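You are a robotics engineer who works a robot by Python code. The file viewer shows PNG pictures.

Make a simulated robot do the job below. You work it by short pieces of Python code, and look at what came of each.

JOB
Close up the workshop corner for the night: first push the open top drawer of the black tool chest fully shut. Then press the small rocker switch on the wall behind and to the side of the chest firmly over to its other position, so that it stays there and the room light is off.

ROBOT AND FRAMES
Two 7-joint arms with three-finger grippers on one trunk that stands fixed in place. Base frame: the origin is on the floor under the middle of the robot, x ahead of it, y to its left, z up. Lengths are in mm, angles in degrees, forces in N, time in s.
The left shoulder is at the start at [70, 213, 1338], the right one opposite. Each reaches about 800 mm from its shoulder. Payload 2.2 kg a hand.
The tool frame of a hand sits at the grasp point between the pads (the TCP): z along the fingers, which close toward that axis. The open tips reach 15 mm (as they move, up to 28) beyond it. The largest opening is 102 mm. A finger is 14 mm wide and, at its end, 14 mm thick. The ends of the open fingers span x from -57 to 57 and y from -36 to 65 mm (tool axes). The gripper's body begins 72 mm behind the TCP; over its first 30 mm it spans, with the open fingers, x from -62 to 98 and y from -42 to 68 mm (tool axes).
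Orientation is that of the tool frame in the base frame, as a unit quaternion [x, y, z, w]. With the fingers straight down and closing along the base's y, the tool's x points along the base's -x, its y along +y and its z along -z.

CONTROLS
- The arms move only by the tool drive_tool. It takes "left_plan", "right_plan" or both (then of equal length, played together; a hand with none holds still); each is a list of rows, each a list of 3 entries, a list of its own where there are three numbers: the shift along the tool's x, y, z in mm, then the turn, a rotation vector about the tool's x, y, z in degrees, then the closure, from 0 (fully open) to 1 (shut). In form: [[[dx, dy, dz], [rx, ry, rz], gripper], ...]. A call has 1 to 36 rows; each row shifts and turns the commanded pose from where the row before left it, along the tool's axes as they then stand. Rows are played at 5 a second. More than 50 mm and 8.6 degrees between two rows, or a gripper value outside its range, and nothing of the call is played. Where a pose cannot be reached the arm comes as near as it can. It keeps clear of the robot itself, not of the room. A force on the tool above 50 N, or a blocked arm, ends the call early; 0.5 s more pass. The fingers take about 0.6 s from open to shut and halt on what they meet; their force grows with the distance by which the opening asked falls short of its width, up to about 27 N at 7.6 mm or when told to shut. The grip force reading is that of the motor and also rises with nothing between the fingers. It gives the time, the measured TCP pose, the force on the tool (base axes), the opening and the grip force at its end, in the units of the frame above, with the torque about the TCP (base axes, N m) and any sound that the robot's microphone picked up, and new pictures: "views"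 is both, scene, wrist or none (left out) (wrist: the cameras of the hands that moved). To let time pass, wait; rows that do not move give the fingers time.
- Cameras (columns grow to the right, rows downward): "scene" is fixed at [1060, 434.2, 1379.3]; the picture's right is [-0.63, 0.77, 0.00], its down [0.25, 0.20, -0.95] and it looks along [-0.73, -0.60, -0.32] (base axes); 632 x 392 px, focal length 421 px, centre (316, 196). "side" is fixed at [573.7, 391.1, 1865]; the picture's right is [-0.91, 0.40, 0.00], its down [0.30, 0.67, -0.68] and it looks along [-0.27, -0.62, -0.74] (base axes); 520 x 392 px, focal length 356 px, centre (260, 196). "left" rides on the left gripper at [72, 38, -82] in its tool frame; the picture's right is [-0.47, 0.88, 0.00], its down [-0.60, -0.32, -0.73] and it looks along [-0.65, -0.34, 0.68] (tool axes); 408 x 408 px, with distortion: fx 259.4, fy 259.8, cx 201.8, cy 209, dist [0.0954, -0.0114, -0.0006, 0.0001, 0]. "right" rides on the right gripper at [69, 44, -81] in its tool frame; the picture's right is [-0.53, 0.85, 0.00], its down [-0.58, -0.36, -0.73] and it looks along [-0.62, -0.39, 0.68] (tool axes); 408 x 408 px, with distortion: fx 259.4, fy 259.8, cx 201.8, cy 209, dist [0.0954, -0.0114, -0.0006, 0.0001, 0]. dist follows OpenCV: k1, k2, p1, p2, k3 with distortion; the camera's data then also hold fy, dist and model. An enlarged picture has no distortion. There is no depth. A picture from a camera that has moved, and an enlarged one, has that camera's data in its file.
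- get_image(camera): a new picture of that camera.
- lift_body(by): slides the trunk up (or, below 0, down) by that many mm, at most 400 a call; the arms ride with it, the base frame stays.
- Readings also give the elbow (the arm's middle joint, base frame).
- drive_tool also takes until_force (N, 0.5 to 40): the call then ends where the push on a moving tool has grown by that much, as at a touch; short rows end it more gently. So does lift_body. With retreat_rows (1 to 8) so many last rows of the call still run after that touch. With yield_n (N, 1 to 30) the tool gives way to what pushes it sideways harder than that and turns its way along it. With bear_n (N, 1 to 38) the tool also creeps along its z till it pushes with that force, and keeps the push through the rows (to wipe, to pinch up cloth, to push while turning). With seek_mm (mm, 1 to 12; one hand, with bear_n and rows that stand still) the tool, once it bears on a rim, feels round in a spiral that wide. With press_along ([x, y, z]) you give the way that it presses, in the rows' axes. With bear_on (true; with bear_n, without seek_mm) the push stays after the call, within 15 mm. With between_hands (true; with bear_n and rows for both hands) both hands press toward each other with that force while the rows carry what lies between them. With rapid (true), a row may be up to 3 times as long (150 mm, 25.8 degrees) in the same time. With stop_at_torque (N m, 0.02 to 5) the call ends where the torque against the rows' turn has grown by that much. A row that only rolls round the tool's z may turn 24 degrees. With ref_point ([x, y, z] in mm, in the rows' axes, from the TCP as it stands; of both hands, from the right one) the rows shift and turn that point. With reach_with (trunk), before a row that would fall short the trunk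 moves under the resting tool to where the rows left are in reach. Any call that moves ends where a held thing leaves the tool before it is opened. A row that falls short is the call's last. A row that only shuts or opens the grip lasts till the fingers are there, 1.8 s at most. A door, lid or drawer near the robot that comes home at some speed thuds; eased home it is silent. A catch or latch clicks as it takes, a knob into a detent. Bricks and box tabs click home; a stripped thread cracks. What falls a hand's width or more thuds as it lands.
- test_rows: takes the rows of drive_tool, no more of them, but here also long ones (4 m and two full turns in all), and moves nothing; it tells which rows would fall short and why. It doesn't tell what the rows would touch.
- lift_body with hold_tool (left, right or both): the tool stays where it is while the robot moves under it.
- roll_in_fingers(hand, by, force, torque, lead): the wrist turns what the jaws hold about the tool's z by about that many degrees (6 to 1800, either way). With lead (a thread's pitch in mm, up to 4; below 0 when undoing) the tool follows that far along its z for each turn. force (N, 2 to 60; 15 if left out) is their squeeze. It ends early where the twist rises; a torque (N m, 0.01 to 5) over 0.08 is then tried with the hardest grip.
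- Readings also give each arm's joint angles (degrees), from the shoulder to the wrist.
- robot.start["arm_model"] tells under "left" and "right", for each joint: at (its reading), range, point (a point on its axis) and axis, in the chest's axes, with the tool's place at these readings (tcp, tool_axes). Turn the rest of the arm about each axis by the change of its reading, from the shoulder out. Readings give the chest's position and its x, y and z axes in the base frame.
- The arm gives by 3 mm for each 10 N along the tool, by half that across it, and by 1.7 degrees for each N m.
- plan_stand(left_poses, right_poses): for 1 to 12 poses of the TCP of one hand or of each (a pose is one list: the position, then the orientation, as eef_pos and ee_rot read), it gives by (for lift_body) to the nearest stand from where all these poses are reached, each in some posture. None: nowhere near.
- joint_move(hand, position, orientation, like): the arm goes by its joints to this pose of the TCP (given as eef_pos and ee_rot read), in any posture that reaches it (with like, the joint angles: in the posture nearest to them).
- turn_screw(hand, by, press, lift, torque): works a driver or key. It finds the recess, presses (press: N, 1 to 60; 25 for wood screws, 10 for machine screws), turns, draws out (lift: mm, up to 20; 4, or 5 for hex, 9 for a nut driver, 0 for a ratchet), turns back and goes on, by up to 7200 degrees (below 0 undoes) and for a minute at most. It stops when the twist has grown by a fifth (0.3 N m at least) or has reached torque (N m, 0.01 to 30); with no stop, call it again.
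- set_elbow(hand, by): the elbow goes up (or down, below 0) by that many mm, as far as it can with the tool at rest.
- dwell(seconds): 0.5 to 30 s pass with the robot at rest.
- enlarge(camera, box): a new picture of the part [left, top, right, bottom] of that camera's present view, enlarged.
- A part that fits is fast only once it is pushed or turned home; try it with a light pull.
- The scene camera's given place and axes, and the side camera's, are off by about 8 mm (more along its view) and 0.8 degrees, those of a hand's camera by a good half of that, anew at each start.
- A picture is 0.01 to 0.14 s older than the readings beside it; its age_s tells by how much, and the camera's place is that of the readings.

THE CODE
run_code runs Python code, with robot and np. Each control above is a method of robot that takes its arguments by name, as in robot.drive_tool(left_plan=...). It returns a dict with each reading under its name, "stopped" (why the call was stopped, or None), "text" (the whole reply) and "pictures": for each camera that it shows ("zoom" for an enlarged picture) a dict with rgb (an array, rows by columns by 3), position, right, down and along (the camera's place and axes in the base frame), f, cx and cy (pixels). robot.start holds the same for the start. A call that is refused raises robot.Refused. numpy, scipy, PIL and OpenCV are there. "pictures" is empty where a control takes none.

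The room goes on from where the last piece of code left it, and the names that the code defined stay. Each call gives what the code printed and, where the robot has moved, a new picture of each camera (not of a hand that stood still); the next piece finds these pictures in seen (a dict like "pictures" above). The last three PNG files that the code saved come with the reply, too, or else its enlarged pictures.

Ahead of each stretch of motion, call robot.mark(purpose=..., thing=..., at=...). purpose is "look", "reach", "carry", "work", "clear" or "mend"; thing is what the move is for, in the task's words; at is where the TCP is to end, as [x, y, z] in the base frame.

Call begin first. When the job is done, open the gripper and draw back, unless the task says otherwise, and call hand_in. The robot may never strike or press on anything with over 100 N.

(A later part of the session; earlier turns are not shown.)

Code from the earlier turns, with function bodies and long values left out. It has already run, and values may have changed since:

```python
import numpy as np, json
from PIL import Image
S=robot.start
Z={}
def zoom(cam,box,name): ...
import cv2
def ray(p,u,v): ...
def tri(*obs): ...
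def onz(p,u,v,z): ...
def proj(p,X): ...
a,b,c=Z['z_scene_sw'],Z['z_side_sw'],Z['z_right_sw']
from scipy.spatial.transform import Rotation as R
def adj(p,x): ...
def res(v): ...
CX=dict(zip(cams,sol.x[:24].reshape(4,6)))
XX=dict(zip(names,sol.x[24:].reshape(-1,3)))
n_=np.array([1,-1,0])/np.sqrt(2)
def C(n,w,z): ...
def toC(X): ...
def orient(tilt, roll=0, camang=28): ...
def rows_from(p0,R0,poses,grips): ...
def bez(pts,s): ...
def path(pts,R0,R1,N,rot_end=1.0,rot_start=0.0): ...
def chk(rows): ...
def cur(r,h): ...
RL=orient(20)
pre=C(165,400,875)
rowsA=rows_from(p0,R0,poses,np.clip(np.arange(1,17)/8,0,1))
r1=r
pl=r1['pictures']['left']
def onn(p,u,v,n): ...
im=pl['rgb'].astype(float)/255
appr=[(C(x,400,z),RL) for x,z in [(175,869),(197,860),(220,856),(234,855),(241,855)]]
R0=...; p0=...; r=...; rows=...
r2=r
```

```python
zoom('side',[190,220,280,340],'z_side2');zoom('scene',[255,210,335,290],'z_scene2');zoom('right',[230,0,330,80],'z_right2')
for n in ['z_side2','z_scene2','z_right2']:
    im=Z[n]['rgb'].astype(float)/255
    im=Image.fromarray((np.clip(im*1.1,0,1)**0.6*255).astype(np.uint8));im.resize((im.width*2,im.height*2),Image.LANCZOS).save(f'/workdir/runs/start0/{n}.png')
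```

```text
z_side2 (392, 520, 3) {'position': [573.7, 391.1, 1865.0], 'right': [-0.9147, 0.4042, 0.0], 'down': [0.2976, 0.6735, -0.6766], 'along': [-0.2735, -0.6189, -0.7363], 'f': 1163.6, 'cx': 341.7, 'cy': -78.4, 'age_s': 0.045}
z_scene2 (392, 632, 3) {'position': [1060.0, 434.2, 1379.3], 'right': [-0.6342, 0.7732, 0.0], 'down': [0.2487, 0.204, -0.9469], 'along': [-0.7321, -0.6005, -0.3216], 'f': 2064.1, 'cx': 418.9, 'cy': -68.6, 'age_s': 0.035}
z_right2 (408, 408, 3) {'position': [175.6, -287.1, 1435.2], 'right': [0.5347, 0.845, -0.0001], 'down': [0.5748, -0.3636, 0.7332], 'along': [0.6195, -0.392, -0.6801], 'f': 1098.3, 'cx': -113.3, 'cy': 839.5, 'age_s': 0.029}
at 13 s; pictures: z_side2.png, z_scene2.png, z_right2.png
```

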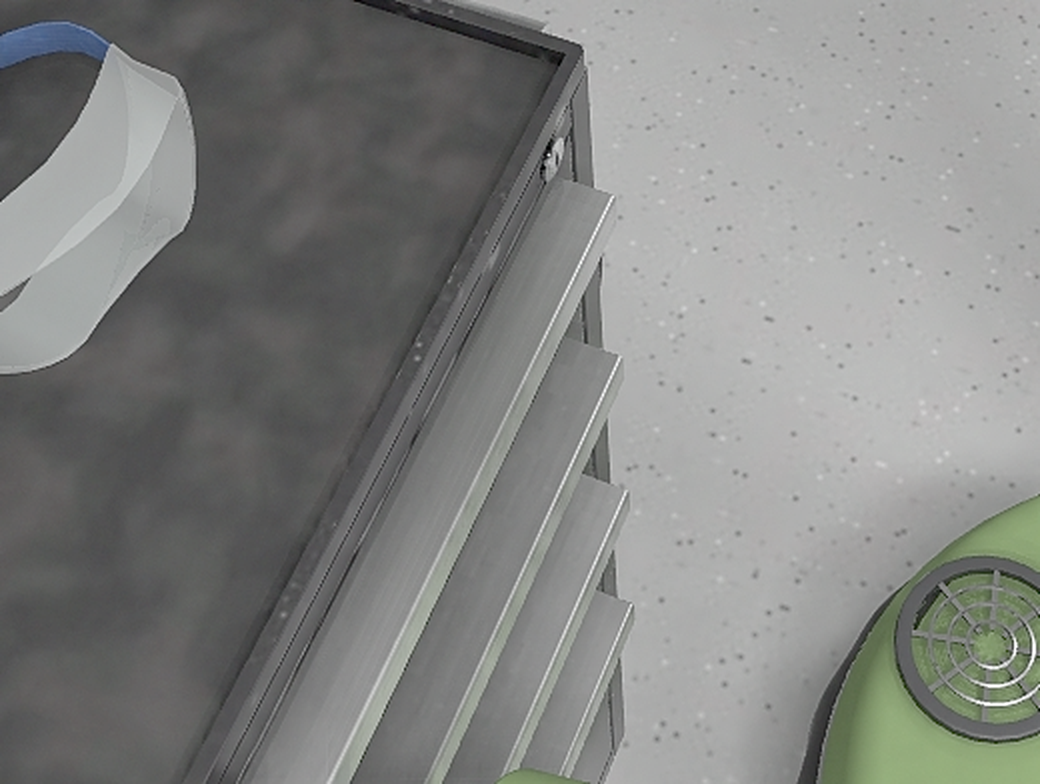

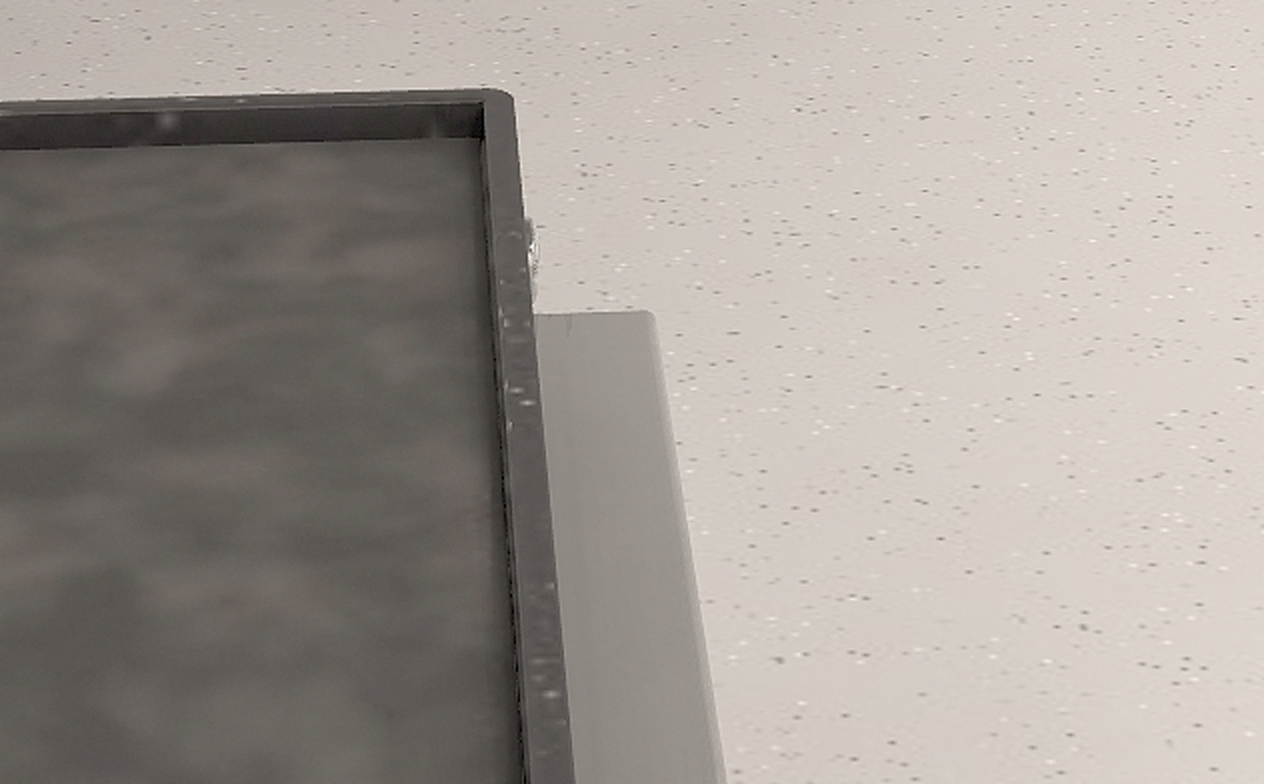

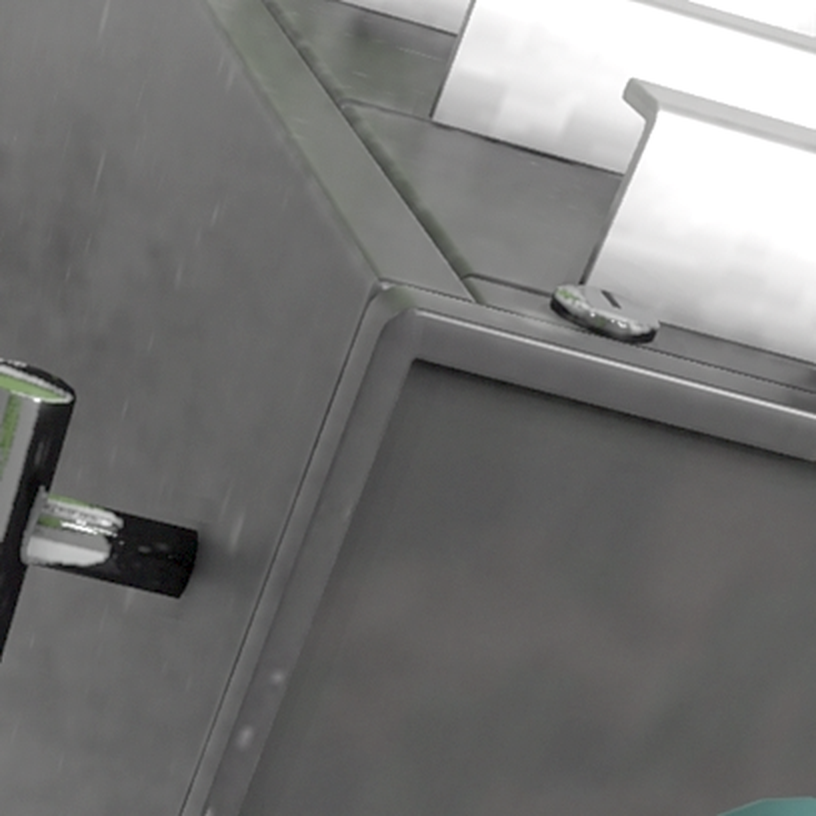

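```python
p0,R0=cur(r2,'left')
backL=C(250,400,900)
posesL=path([p0,C(320,400,855),backL],R0,RL,7)
gL=[1,1,0.9,0.6,0.3,0,0]
print([toC(q).tolist() for q,_ in posesL])
rowsL=rows_from(p0,R0,posesL,gL);chk(rowsL)
print(robot.test_rows(left_plan=rowsL)['text'])
q0,Q0=cur(r2,'right');print(toC(q0))
RR=orient(20)
preR=C(790,-149.5,1204)
posesR=path([q0,C(600,-140,1250),preR],Q0,RR,15)
rowsR=rows_from(q0,Q0,posesR,np.clip(np.arange(1,16)/8,0,1));chk(rowsR)
ext=posesR+[(C(x,-149.5,1204),RR) for x in (830,860,885)]
print(robot.test_rows(right_plan=rows_from(q0,Q0,ext,[1]*len(ext)))['text'])
```

```text
[[382.5, 400.9, 854.7], [360.6, 400.6, 856.8], [329.0, 400.3, 863.5], [298.5, 400.1, 874.2], [272.3, 400.0, 886.8], [256.4, 400.0, 896.0], [250.0, 400.0, 900.0]]
7 rows; max step 32.3 max turn 0.1
every row is in reach
[ 407.6  -59.8 1353.2]
15 rows; max step 33.4 max turn 5.7
right hand would fall short: row 15 (row 15: joint 5 at its end (1 is at the shoulder); short by 6.0 mm and 1.0 degrees; another posture of the arm reaches the last pose; with reach_with the robot looks for a place from which the rows are in reach)
at 13 s; pictures: scene, side
```

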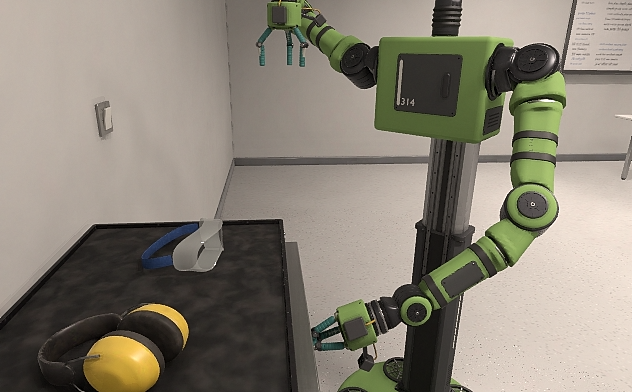

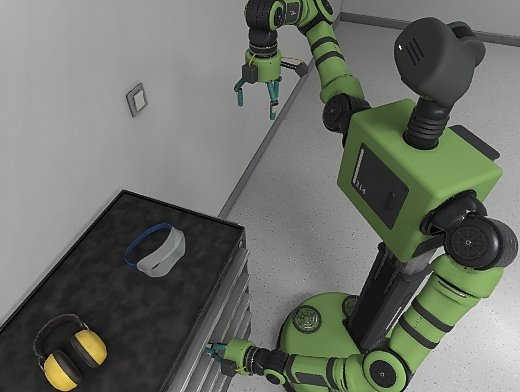

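```python
for tilt in (15,20,25,30):
  for yaw in (-12,0,12):
    Rt=R.from_euler('z',yaw,degrees=True)*orient(tilt,camang=30)
    ps=path([q0,C(600,-140,1250),preR],Q0,Rt,15)
    ext=ps+[(C(x,-149.5,1204),Rt) for x in (815,840,860,875,890)]+[(C(x,-149.5,1204),Rt) for x in (850,800,750)]
    print(tilt,yaw,robot.test_rows(right_plan=rows_from(q0,Q0,ext,[1]*len(ext)))['text'][:150])
```

```text
15 -12 right hand would fall short: row 14, 15, 23 (row 14: joint 5 at its end (1 is at the shoulder); short by 16.0 mm and 3.0 degrees; another posture of t
15 0 right hand would fall short: row 13, 14, 15 (row 13: joint 5 at its end (1 is at the shoulder); short by 8.0 mm and 1.0 degrees; another posture of th
15 12 right hand would fall short: row 20 (row 20: joint 3, 5 at its end (1 is at the shoulder); short by 17.0 mm and 0.0 degrees; another posture of the ar
20 -12 every row is in reach
20 0 right hand would fall short: row 15 (row 15: joint 5 at its end (1 is at the shoulder); short by 6.0 mm and 1.0 degrees; another posture of the arm re
20 12 every row is in reach
25 -12 every row is in reach
25 0 every row is in reach
25 12 every row is in reach
30 -12 every row is in reach
30 0 every row is in reach
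30 12 right hand would fall short: row 19 (row 19: joint 7 at its end (1 is at the shoulder); short by 8.0 mm and 0.0 degrees; another posture of the arm re
at 13 s; pictures: scene, side
```

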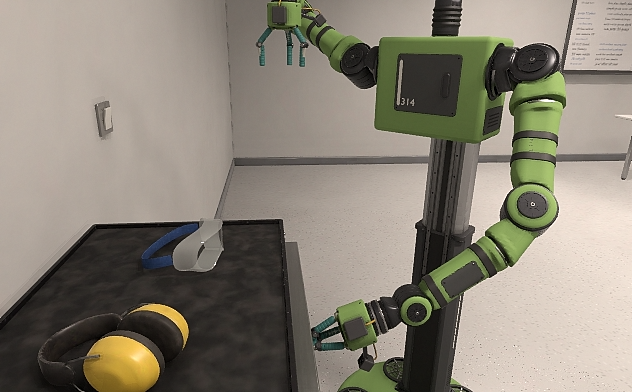

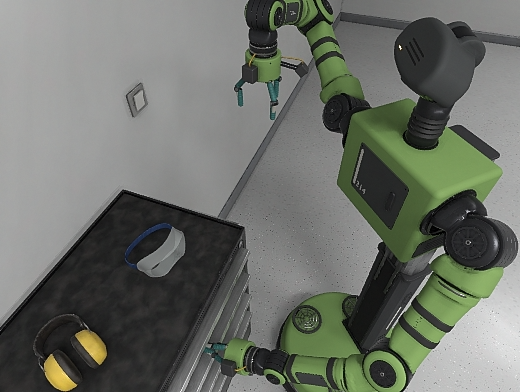

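```python
RR=orient(27,camang=30)
preR=C(785,-149.5,1212)
ps=path([q0,C(600,-140,1255),preR],Q0,RR,15)
ext=ps+[(C(x,-149.5,1206),RR) for x in (815,840,860,875,890,850,800,750)]
t=robot.test_rows(right_plan=rows_from(q0,Q0,ext,[1]*len(ext)))['text'];print(t)
if 'every row' in t:
    robot.mark(purpose="clear",thing="top drawer of the black tool chest",at=backL.round(1).tolist())
    r=robot.drive_tool(left_plan=rowsL,views="wrist");print(toC(r['left_eef_pos']),r['stopped'],r['left_grip_width']);r3=r
    q0,Q0=cur(r,'right')
    ps=path([q0,C(600,-140,1255),preR],Q0,RR,15)
    rowsR=rows_from(q0,Q0,ps,np.clip(np.arange(1,16)/8,0,1));chk(rowsR)
    robot.mark(purpose="reach",thing="rocker switch on the wall",at=preR.round(1).tolist())
    r=robot.drive_tool(right_plan=rowsR,views="both");print(r['text']);print(toC(r['right_eef_pos']));r4=r
    Image.fromarray(r3['pictures']['left']['rgb']).save('/workdir/runs/start0/l3.png')
```

```text
every row is in reach
[254.  400.8 901.1] None 99.1
15 rows; max step 32.7 max turn 5.1
t: 18.4
left_eef_pos: [463.5, 103.9, 900.7]
left_ee_rot: [0.121, 0.811, -0.34, 0.459]
left_force: [0.4, -0.8, 0.0]
left_wrist_torque: [0.03, -0.04, 0.0]
left_grip_width: 99.1
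left_gripper_force: 0.1
left_joint angles: [12.5, 43.8, -57.4, 92.6, -145.8, -4.6, -149.2]
left_elbow: [136.1, 404.8, 1110.8]
right_eef_pos: [448.8, -659.1, 1212.8]
right_ee_rot: [0.108, 0.845, -0.319, 0.415]
right_force: [-0.4, -0.9, -0.1]
right_wrist_torque: [-0.01, 0.01, 0.01]
right_grip_width: 0.2
right_gripper_force: 27.5
right_joint angles: [52.8, 103.2, -66.0, 105.5, -151.7, 46.7, -126.1]
right_elbow: [43.8, -513.4, 1374.2]
right joints allow a turn about the tool's z of: [310.0, -50.0]
trunk travel left (down, up): [-875.0, 65.0]
chest position: [0.1, 0.3, 1339.0]
chest axes: [[1.0, 0.0, -0.0001], [0.0, 1.0, 0.0001], [0.0001, -0.0001, 1.0]]
[ 783.4 -148.7 1212.8]
at 18 s; pictures: scene, right, left, side, l3.png
```

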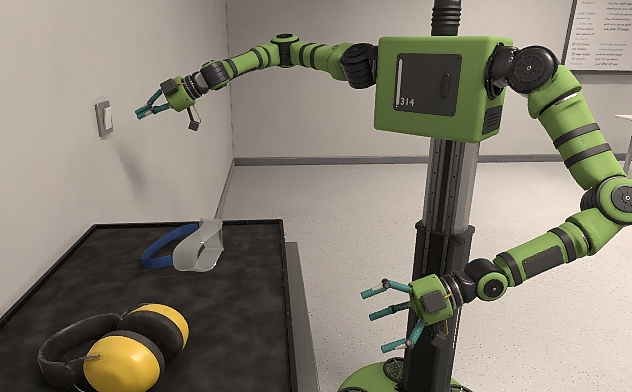

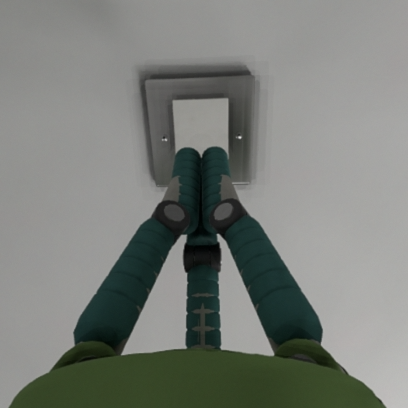

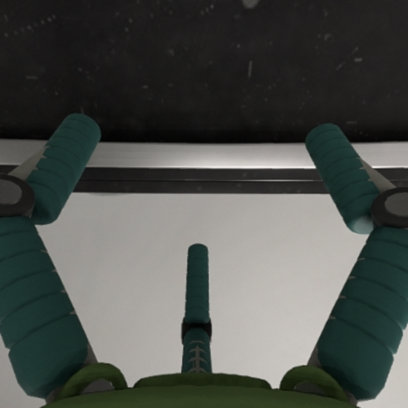

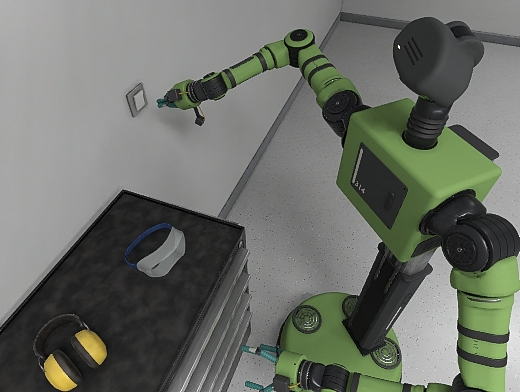

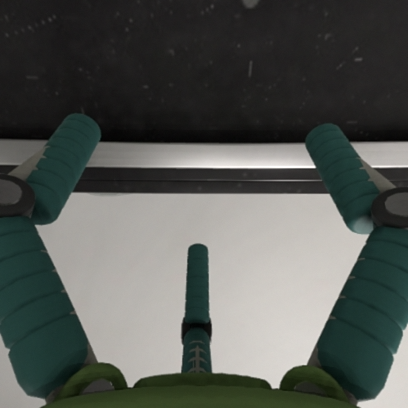

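```python
zoom('right',[135,55,275,195],'z_r4');zoom('scene',[85,80,175,150],'z_s4');zoom('side',[115,70,195,130],'z_sd4')
for n in ['z_r4','z_s4','z_sd4']:
    im=Image.fromarray(Z[n]['rgb']);im.resize((im.width*2,im.height*2),Image.LANCZOS).save(f'/workdir/runs/start0/{n}.png')
```

```text
z_r4 (408, 408, 3) {'position': [373.6, -579.9, 1176.4], 'right': [0.7162, 0.6971, 0.033], 'down': [-0.2615, 0.2243, 0.9388], 'along': [0.6471, -0.6809, 0.3429], 'f': 761.2, 'cx': 194.7, 'cy': 443.0, 'age_s': 0.039}
z_s4 (392, 632, 3) {'position': [1060.0, 434.2, 1379.3], 'right': [-0.6342, 0.7732, 0.0], 'down': [0.2487, 0.204, -0.9469], 'along': [-0.7321, -0.6005, -0.3216], 'f': 2359.0, 'cx': 1357.6, 'cy': 649.6, 'age_s': 0.045}
z_sd4 (392, 520, 3) {'position': [573.7, 391.1, 1865.0], 'right': [-0.9147, 0.4042, 0.0], 'down': [0.2976, 0.6735, -0.6766], 'along': [-0.2735, -0.6189, -0.7363], 'f': 2315.4, 'cx': 942.5, 'cy': 820.0, 'age_s': 0.022}
at 18 s; pictures: z_r4.png, z_s4.png, z_sd4.png
```

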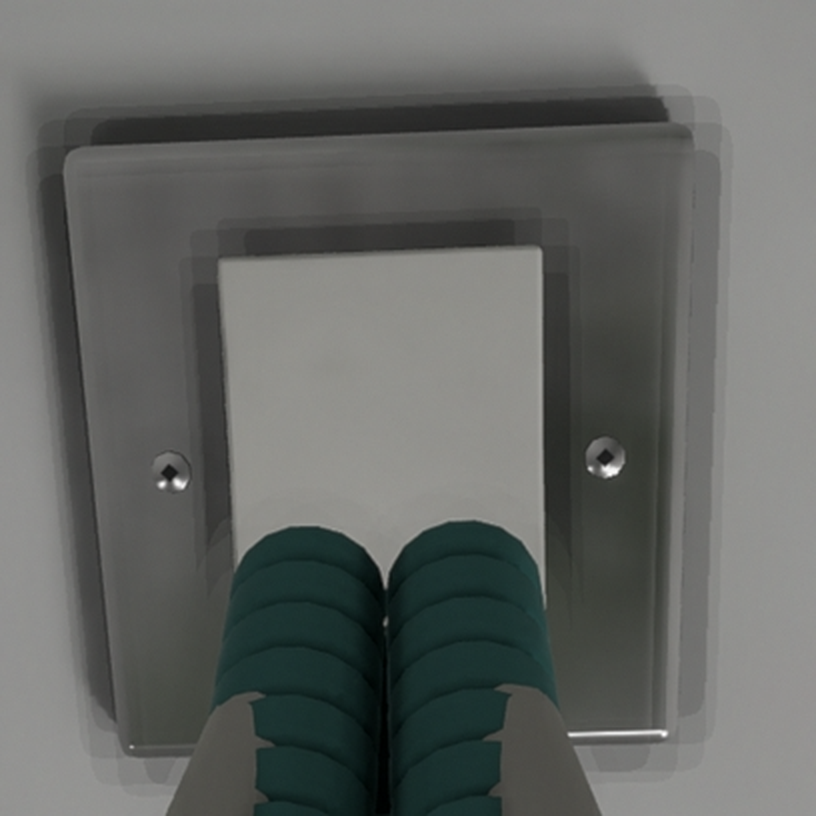

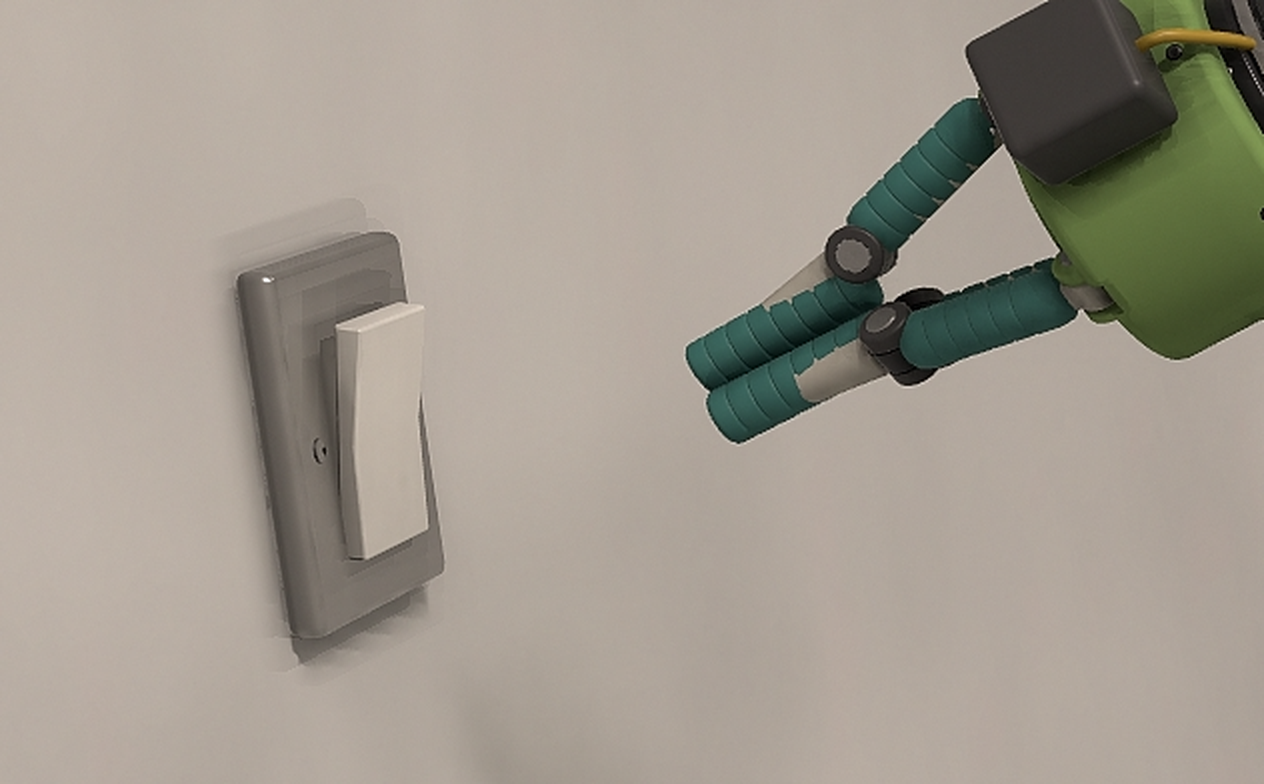

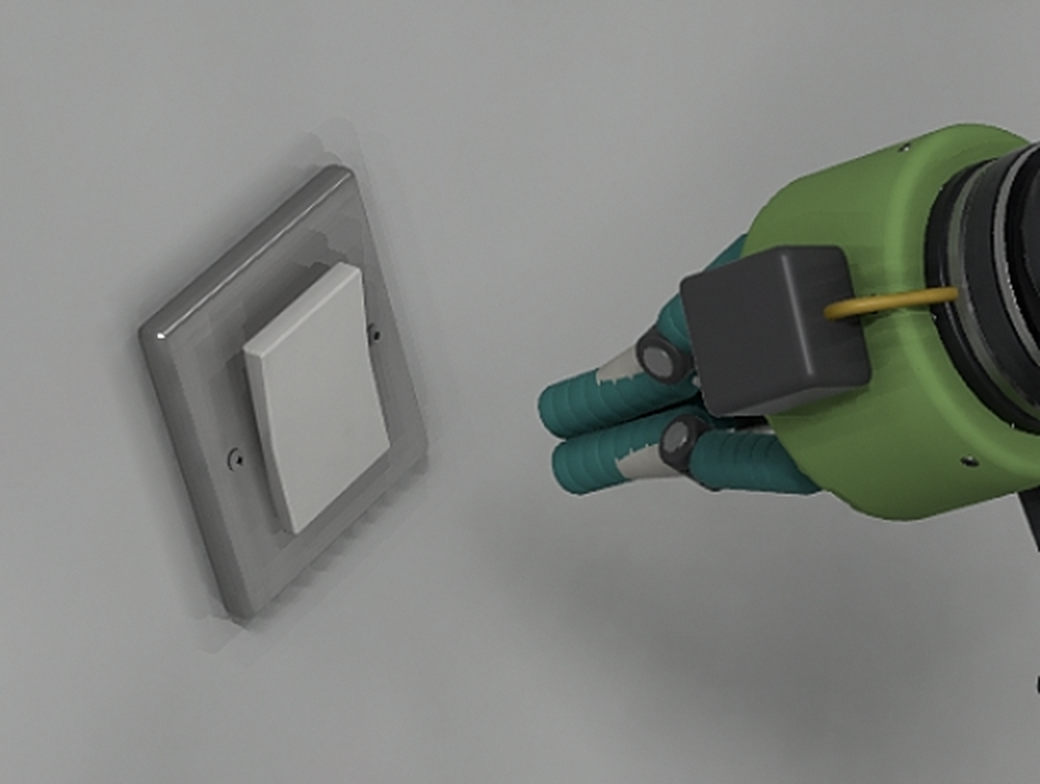

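```python
zr4=Z['z_r4'];zs=adj(Z['z_s4'],CX['scene']);zd=adj(Z['z_sd4'],CX['side'])
for k,o1,o2 in [('sn',(302.5,228.5),(287,220)),('sf',(85,236),(132,205)),('rbn',(271,123),(278,153)),('rbf',(109.5,128.5),(174,143))]:
    X,e_=tri((zr4,*o1),(c,*o2));print(k,toC(X),e_,'BA',toC(XX[k]), 'on BA plane',onn(zr4,*o1,XX[k]@n_))
for k,o1,o2 in [('upper tip',(346,184),(273,204)),('rtn',(179,166),(130.5,178)),('rtf',(212,153),(180.5,135.5)),('sn',(161,225),(119,230))]:
    X,e_=tri((zs,*o1),(zd,*o2));print(k,toC(X),e_)
q0,Q0=cur(r4,'right')
for zz in (18,22,26):
    tip=q0+Q0.apply([-8*np.cos(np.radians(30)),-8*np.sin(np.radians(30)),zz]);print(zz,toC(tip),proj(zs,tip),proj(zd,tip))
```

```text
sn [ 890.  -117.2 1192.7] [2.9, 2.9] BA [ 900.7 -118.5 1185.1] on BA plane [ 900.7 -118.6 1194.5]
sf [ 885.4 -177.1 1193.3] [1.7, 1.7] BA [ 901.1 -181.4 1185. ] on BA plane [ 901.1 -181.3 1194.6]
rbn [ 885.9 -126.1 1165.9] [2.9, 2.9] BA [ 897.4 -127.6 1157.5] on BA plane [ 897.4 -127.9 1166.4]
rbf [ 882.3 -167.7 1166.8] [2.3, 2.3] BA [ 898.1 -171.2 1157.3] on BA plane [ 898.1 -171.8 1166.3]
upper tip [ 822.6 -147.9 1200.8] [0.7, 0.7]
rtn [ 891.9 -128.3 1211.7] [0.2, 0.2]
rtf [ 891.4 -171.3 1211.9] [0.2, 0.2]
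sn [ 900.4 -118.4 1185.2] [0.1, 0.1]
18 [ 803.1 -148.6 1211.8] [383.72867054 160.2429828 ] [303.67500114 192.87462369]
22 [ 806.6 -148.6 1210. ] [376.61931777 163.9607768 ] [298.2830094  194.57442624]
26 [ 810.2 -148.6 1208.2] [369.51306978 167.67694717] [292.9113858  196.26780782]
at 18 s; pictures: none, as the robot has not moved
```

```python
q0,Q0=cur(r4,'right')
ap=[(C(x,-149.5,z),RR) for x,z in [(794,1213.3),(813,1214),(830,1214.5),(840,1214.5),(844,1214.5)]]
robot.mark(purpose="reach",thing="rocker switch on the wall",at=ap[-1][0].round(1).tolist())
r=robot.drive_tool(right_plan=rows_from(q0,Q0,ap,[1]*5));print(toC(r['right_eef_pos']),r['right_force'],r['stopped'])
if r['stopped'] is None and np.linalg.norm(r['right_force'])<4:
    q0,Q0=cur(r,'right')
    pr=[(C(x,-149.5,1214.5),RR) for x in np.arange(846,873,2)]
    robot.mark(purpose="work",thing="rocker switch on the wall",at=C(858,-149.5,1214.5).round(1).tolist())
    r=robot.drive_tool(right_plan=rows_from(q0,Q0,pr,[1]*len(pr)),until_force=14,views="both");print(r['text']);print(toC(r['right_eef_pos']),toC(r['right_force']))
r5=r
zoom('scene',[85,80,175,150],'z_s5')
```

```text
[ 844.6 -150.8 1213.2] [0.4, 0.3, -0.4] None
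t: 22.5
left_eef_pos: [461.1, 104.7, 901.0]
left_ee_rot: [0.121, 0.811, -0.34, 0.46]
left_force: [-1.0, -0.1, -0.4]
left_wrist_torque: [-0.04, -0.02, -0.02]
left_grip_width: 99.1
left_gripper_force: 0.1
left_joint angles: [12.5, 43.8, -57.4, 92.5, -145.8, -4.7, -149.2]
left_elbow: [136.1, 404.8, 1110.8]
right_eef_pos: [500.8, -711.1, 1214.5]
right_ee_rot: [0.111, 0.846, -0.318, 0.412]
right_force: [-1.9, 3.1, 2.1]
right_wrist_torque: [-0.05, -0.05, 0.01]
right_grip_width: 0.2
right_gripper_force: 26.4
right_joint angles: [53.4, 90.4, -58.9, 83.2, -143.7, 42.3, -144.3]
right_elbow: [96.1, -514.9, 1339.0]
right joints allow a turn about the tool's z of: [310.0, -20.0]
trunk travel left (down, up): [-876.0, 64.0]
chest position: [-1.9, 1.9, 1338.5]
chest axes: [[1.0, 0.0, 0.0012], [0.0, 1.0, -0.0015], [-0.0012, 0.0015, 1.0]]
heard: click
stopped in row 12 (right hand): the force on the tool changed by as much as was asked; the commanded pose now lies on the row's line, as far along as the tool got
[ 856.9 -148.7 1214.5] [-3.5  0.8  2.1]
z_s5 (392, 632, 3) {'position': [1060.0, 434.2, 1379.3], 'right': [-0.6342, 0.7732, 0.0], 'down': [0.2487, 0.204, -0.9469], 'along': [-0.7321, -0.6005, -0.3216], 'f': 2359.0, 'cx': 1357.6, 'cy': 649.6, 'age_s': 0.019}
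at 23 s; pictures: scene, right, side, z_s5.png
```

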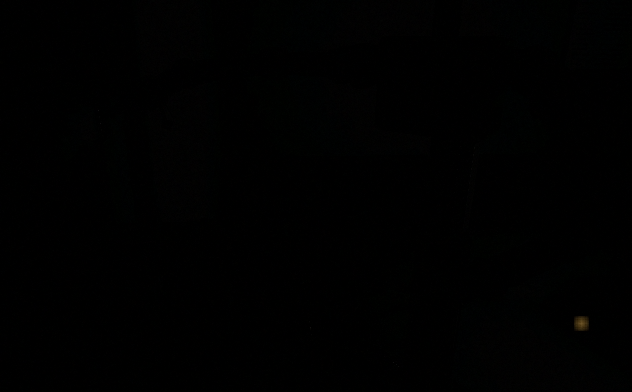

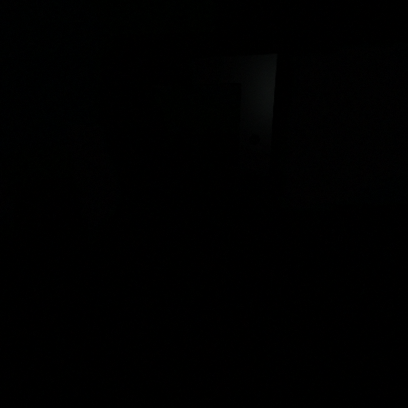

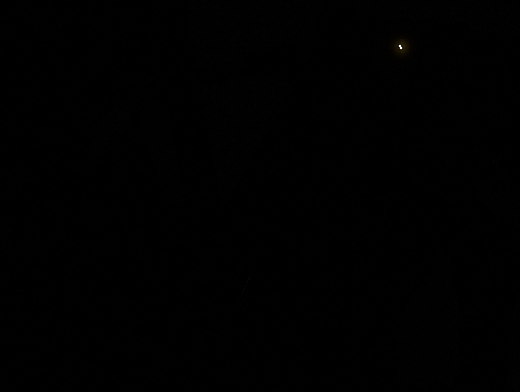

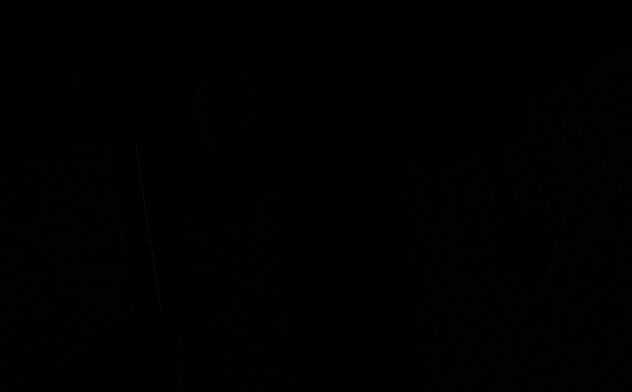

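```python
q0,Q0=cur(r5,'right')
backR=C(720,-148,1228)
ps=path([q0,C(790,-149,1214.5),backR],Q0,RR,7)
rows=rows_from(q0,Q0,ps,[1,1,0.9,0.6,0.3,0,0]);chk(rows)
t=robot.test_rows(right_plan=rows)['text'];print(t)
if 'every row' in t:
    robot.mark(purpose="clear",thing="rocker switch on the wall",at=backR.round(1).tolist())
    r=robot.drive_tool(right_plan=rows,views="both");print(r['text']);r6=r
```

```text
7 rows; max step 29.6 max turn 0.1
every row is in reach
t: 24.5
left_eef_pos: [463.2, 104.6, 902.2]
left_ee_rot: [0.121, 0.811, -0.34, 0.46]
left_force: [-0.4, 0.1, 0.0]
left_wrist_torque: [-0.03, 0.01, -0.05]
left_grip_width: 99.1
left_gripper_force: 0.0
left_joint angles: [12.5, 43.8, -57.4, 92.6, -145.8, -4.7, -149.2]
left_elbow: [137.7, 406.9, 1112.7]
right_eef_pos: [406.7, -616.3, 1226.3]
right_ee_rot: [0.112, 0.847, -0.319, 0.41]
right_force: [0.0, -0.3, 0.4]
right_wrist_torque: [0.02, 0.03, 0.02]
right_grip_width: 100.2
right_gripper_force: 0.1
right_joint angles: [51.6, 112.4, -66.0, 120.9, -152.5, 52.3, -118.9]
right_elbow: [2.1, -501.8, 1405.1]
right joints allow a turn about the tool's z of: [350.0, -90.0]
trunk travel left (down, up): [-876.0, 64.0]
chest position: [-0.3, -0.2, 1338.5]
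chest axes: [[1.0, 0.0, 0.0], [0.0, 1.0, 0.0], [0.0, 0.0, 1.0]]
at 24 s; pictures: scene, right, side
```

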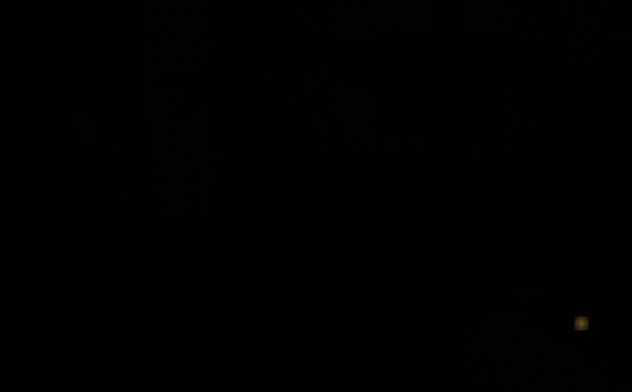

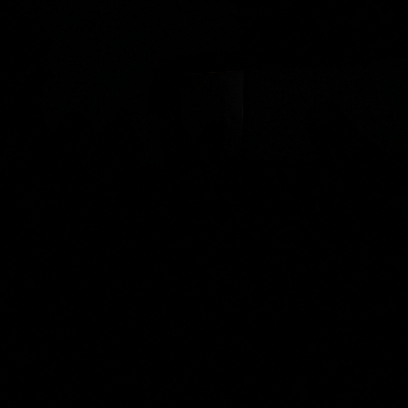

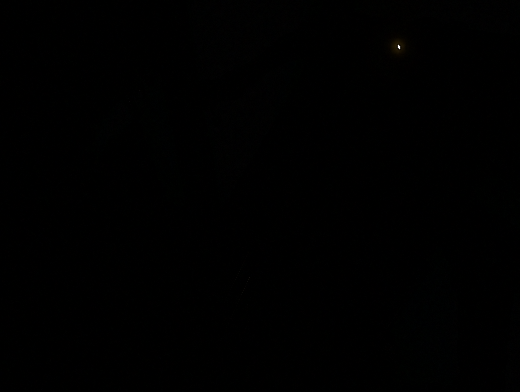

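```python
acc=np.mean([robot.enlarge(camera='scene',box=[70,85,140,155])['pictures']['zoom']['rgb'].astype(float) for _ in range(8)],0).mean(2)
acc=cv2.GaussianBlur(acc,(0,0),1.5);lo,hi=np.percentile(acc,[0.5,99.7])
Image.fromarray((np.clip((acc-lo)/(hi-lo),0,1)*255).astype(np.uint8)).save('/workdir/runs/start0/dark_sw.png')
A=S['pictures']['side']['rgb'][170:392,0:300];B=r2['pictures']['side']['rgb'][170:392,0:300];D=r4['pictures']['side']['rgb'][170:392,0:300]
im=(np.hstack([A,B,D])/255.)**0.65*255
Image.fromarray(im.astype(np.uint8)).resize((1800,444),Image.LANCZOS).save('/workdir/runs/start0/cmp.png')
print(robot.get_image(camera='scene')['pictures']['scene']['rgb'].mean(),S['pictures']['scene']['rgb'].mean())
```

```text
Traceback (most recent call last):
  File "code19", line 5, in <module>
    A=S['pictures']['side']['rgb'][170:392,0:300];B=r2['pictures']['side']['rgb'][170:392,0:300];D=r4['pictures']['side']['rgb'][170:392,0:300]
                                                    ~~~~~~~~~~~~~~^^^^^^^^
KeyError: 'side'
at 24 s; pictures: dark_sw.png
```

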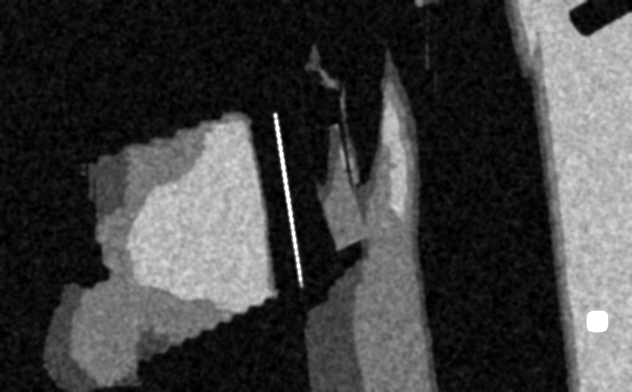

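```python
A=S['pictures']['scene']['rgb'][190:392,0:360];B=r2['pictures']['scene']['rgb'][190:392,0:360];D=r4['pictures']['scene']['rgb'][190:392,0:360]
im=(np.vstack([A,B,D])/255.)**0.7*255
Image.fromarray(im.astype(np.uint8)).resize((720,1212),Image.LANCZOS).save('/workdir/runs/start0/cmp.png')
print(robot.get_image(camera='scene')['pictures']['scene']['rgb'].mean(),S['pictures']['scene']['rgb'].mean())
```

```text
0.5246141177990183 124.619082601395
at 24 s; pictures: cmp.png
```

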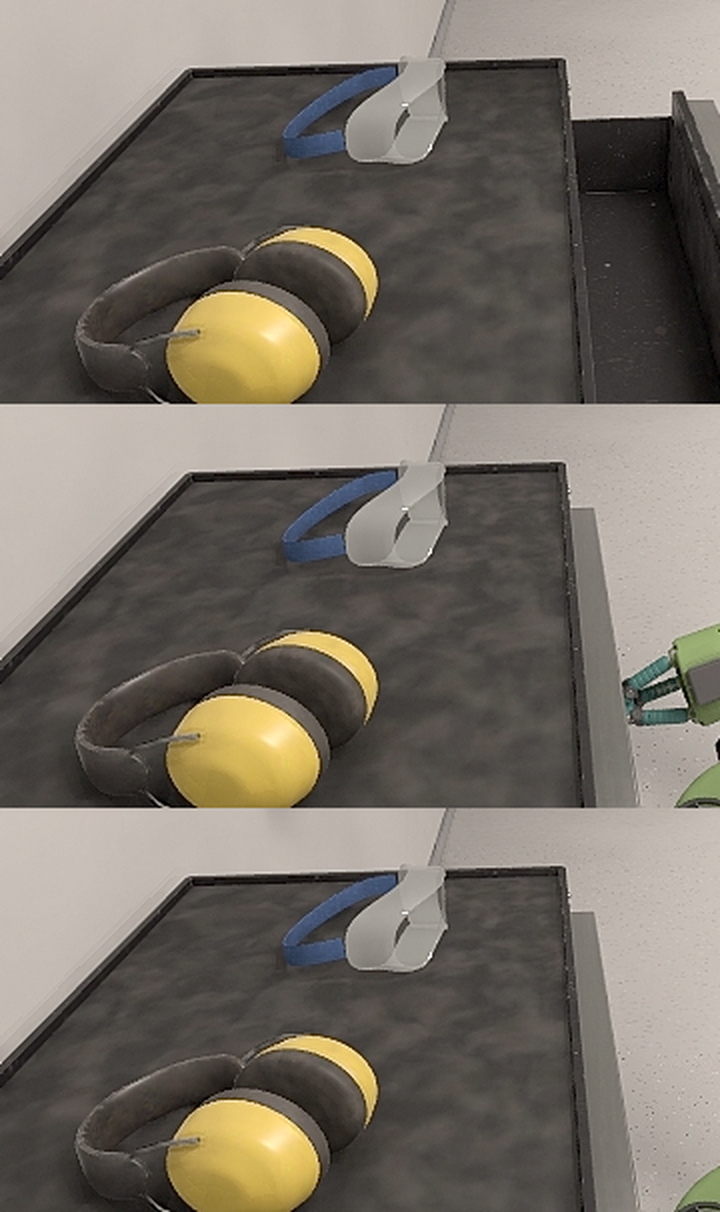

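Request:
hand_in()

```text
Handed in.
```

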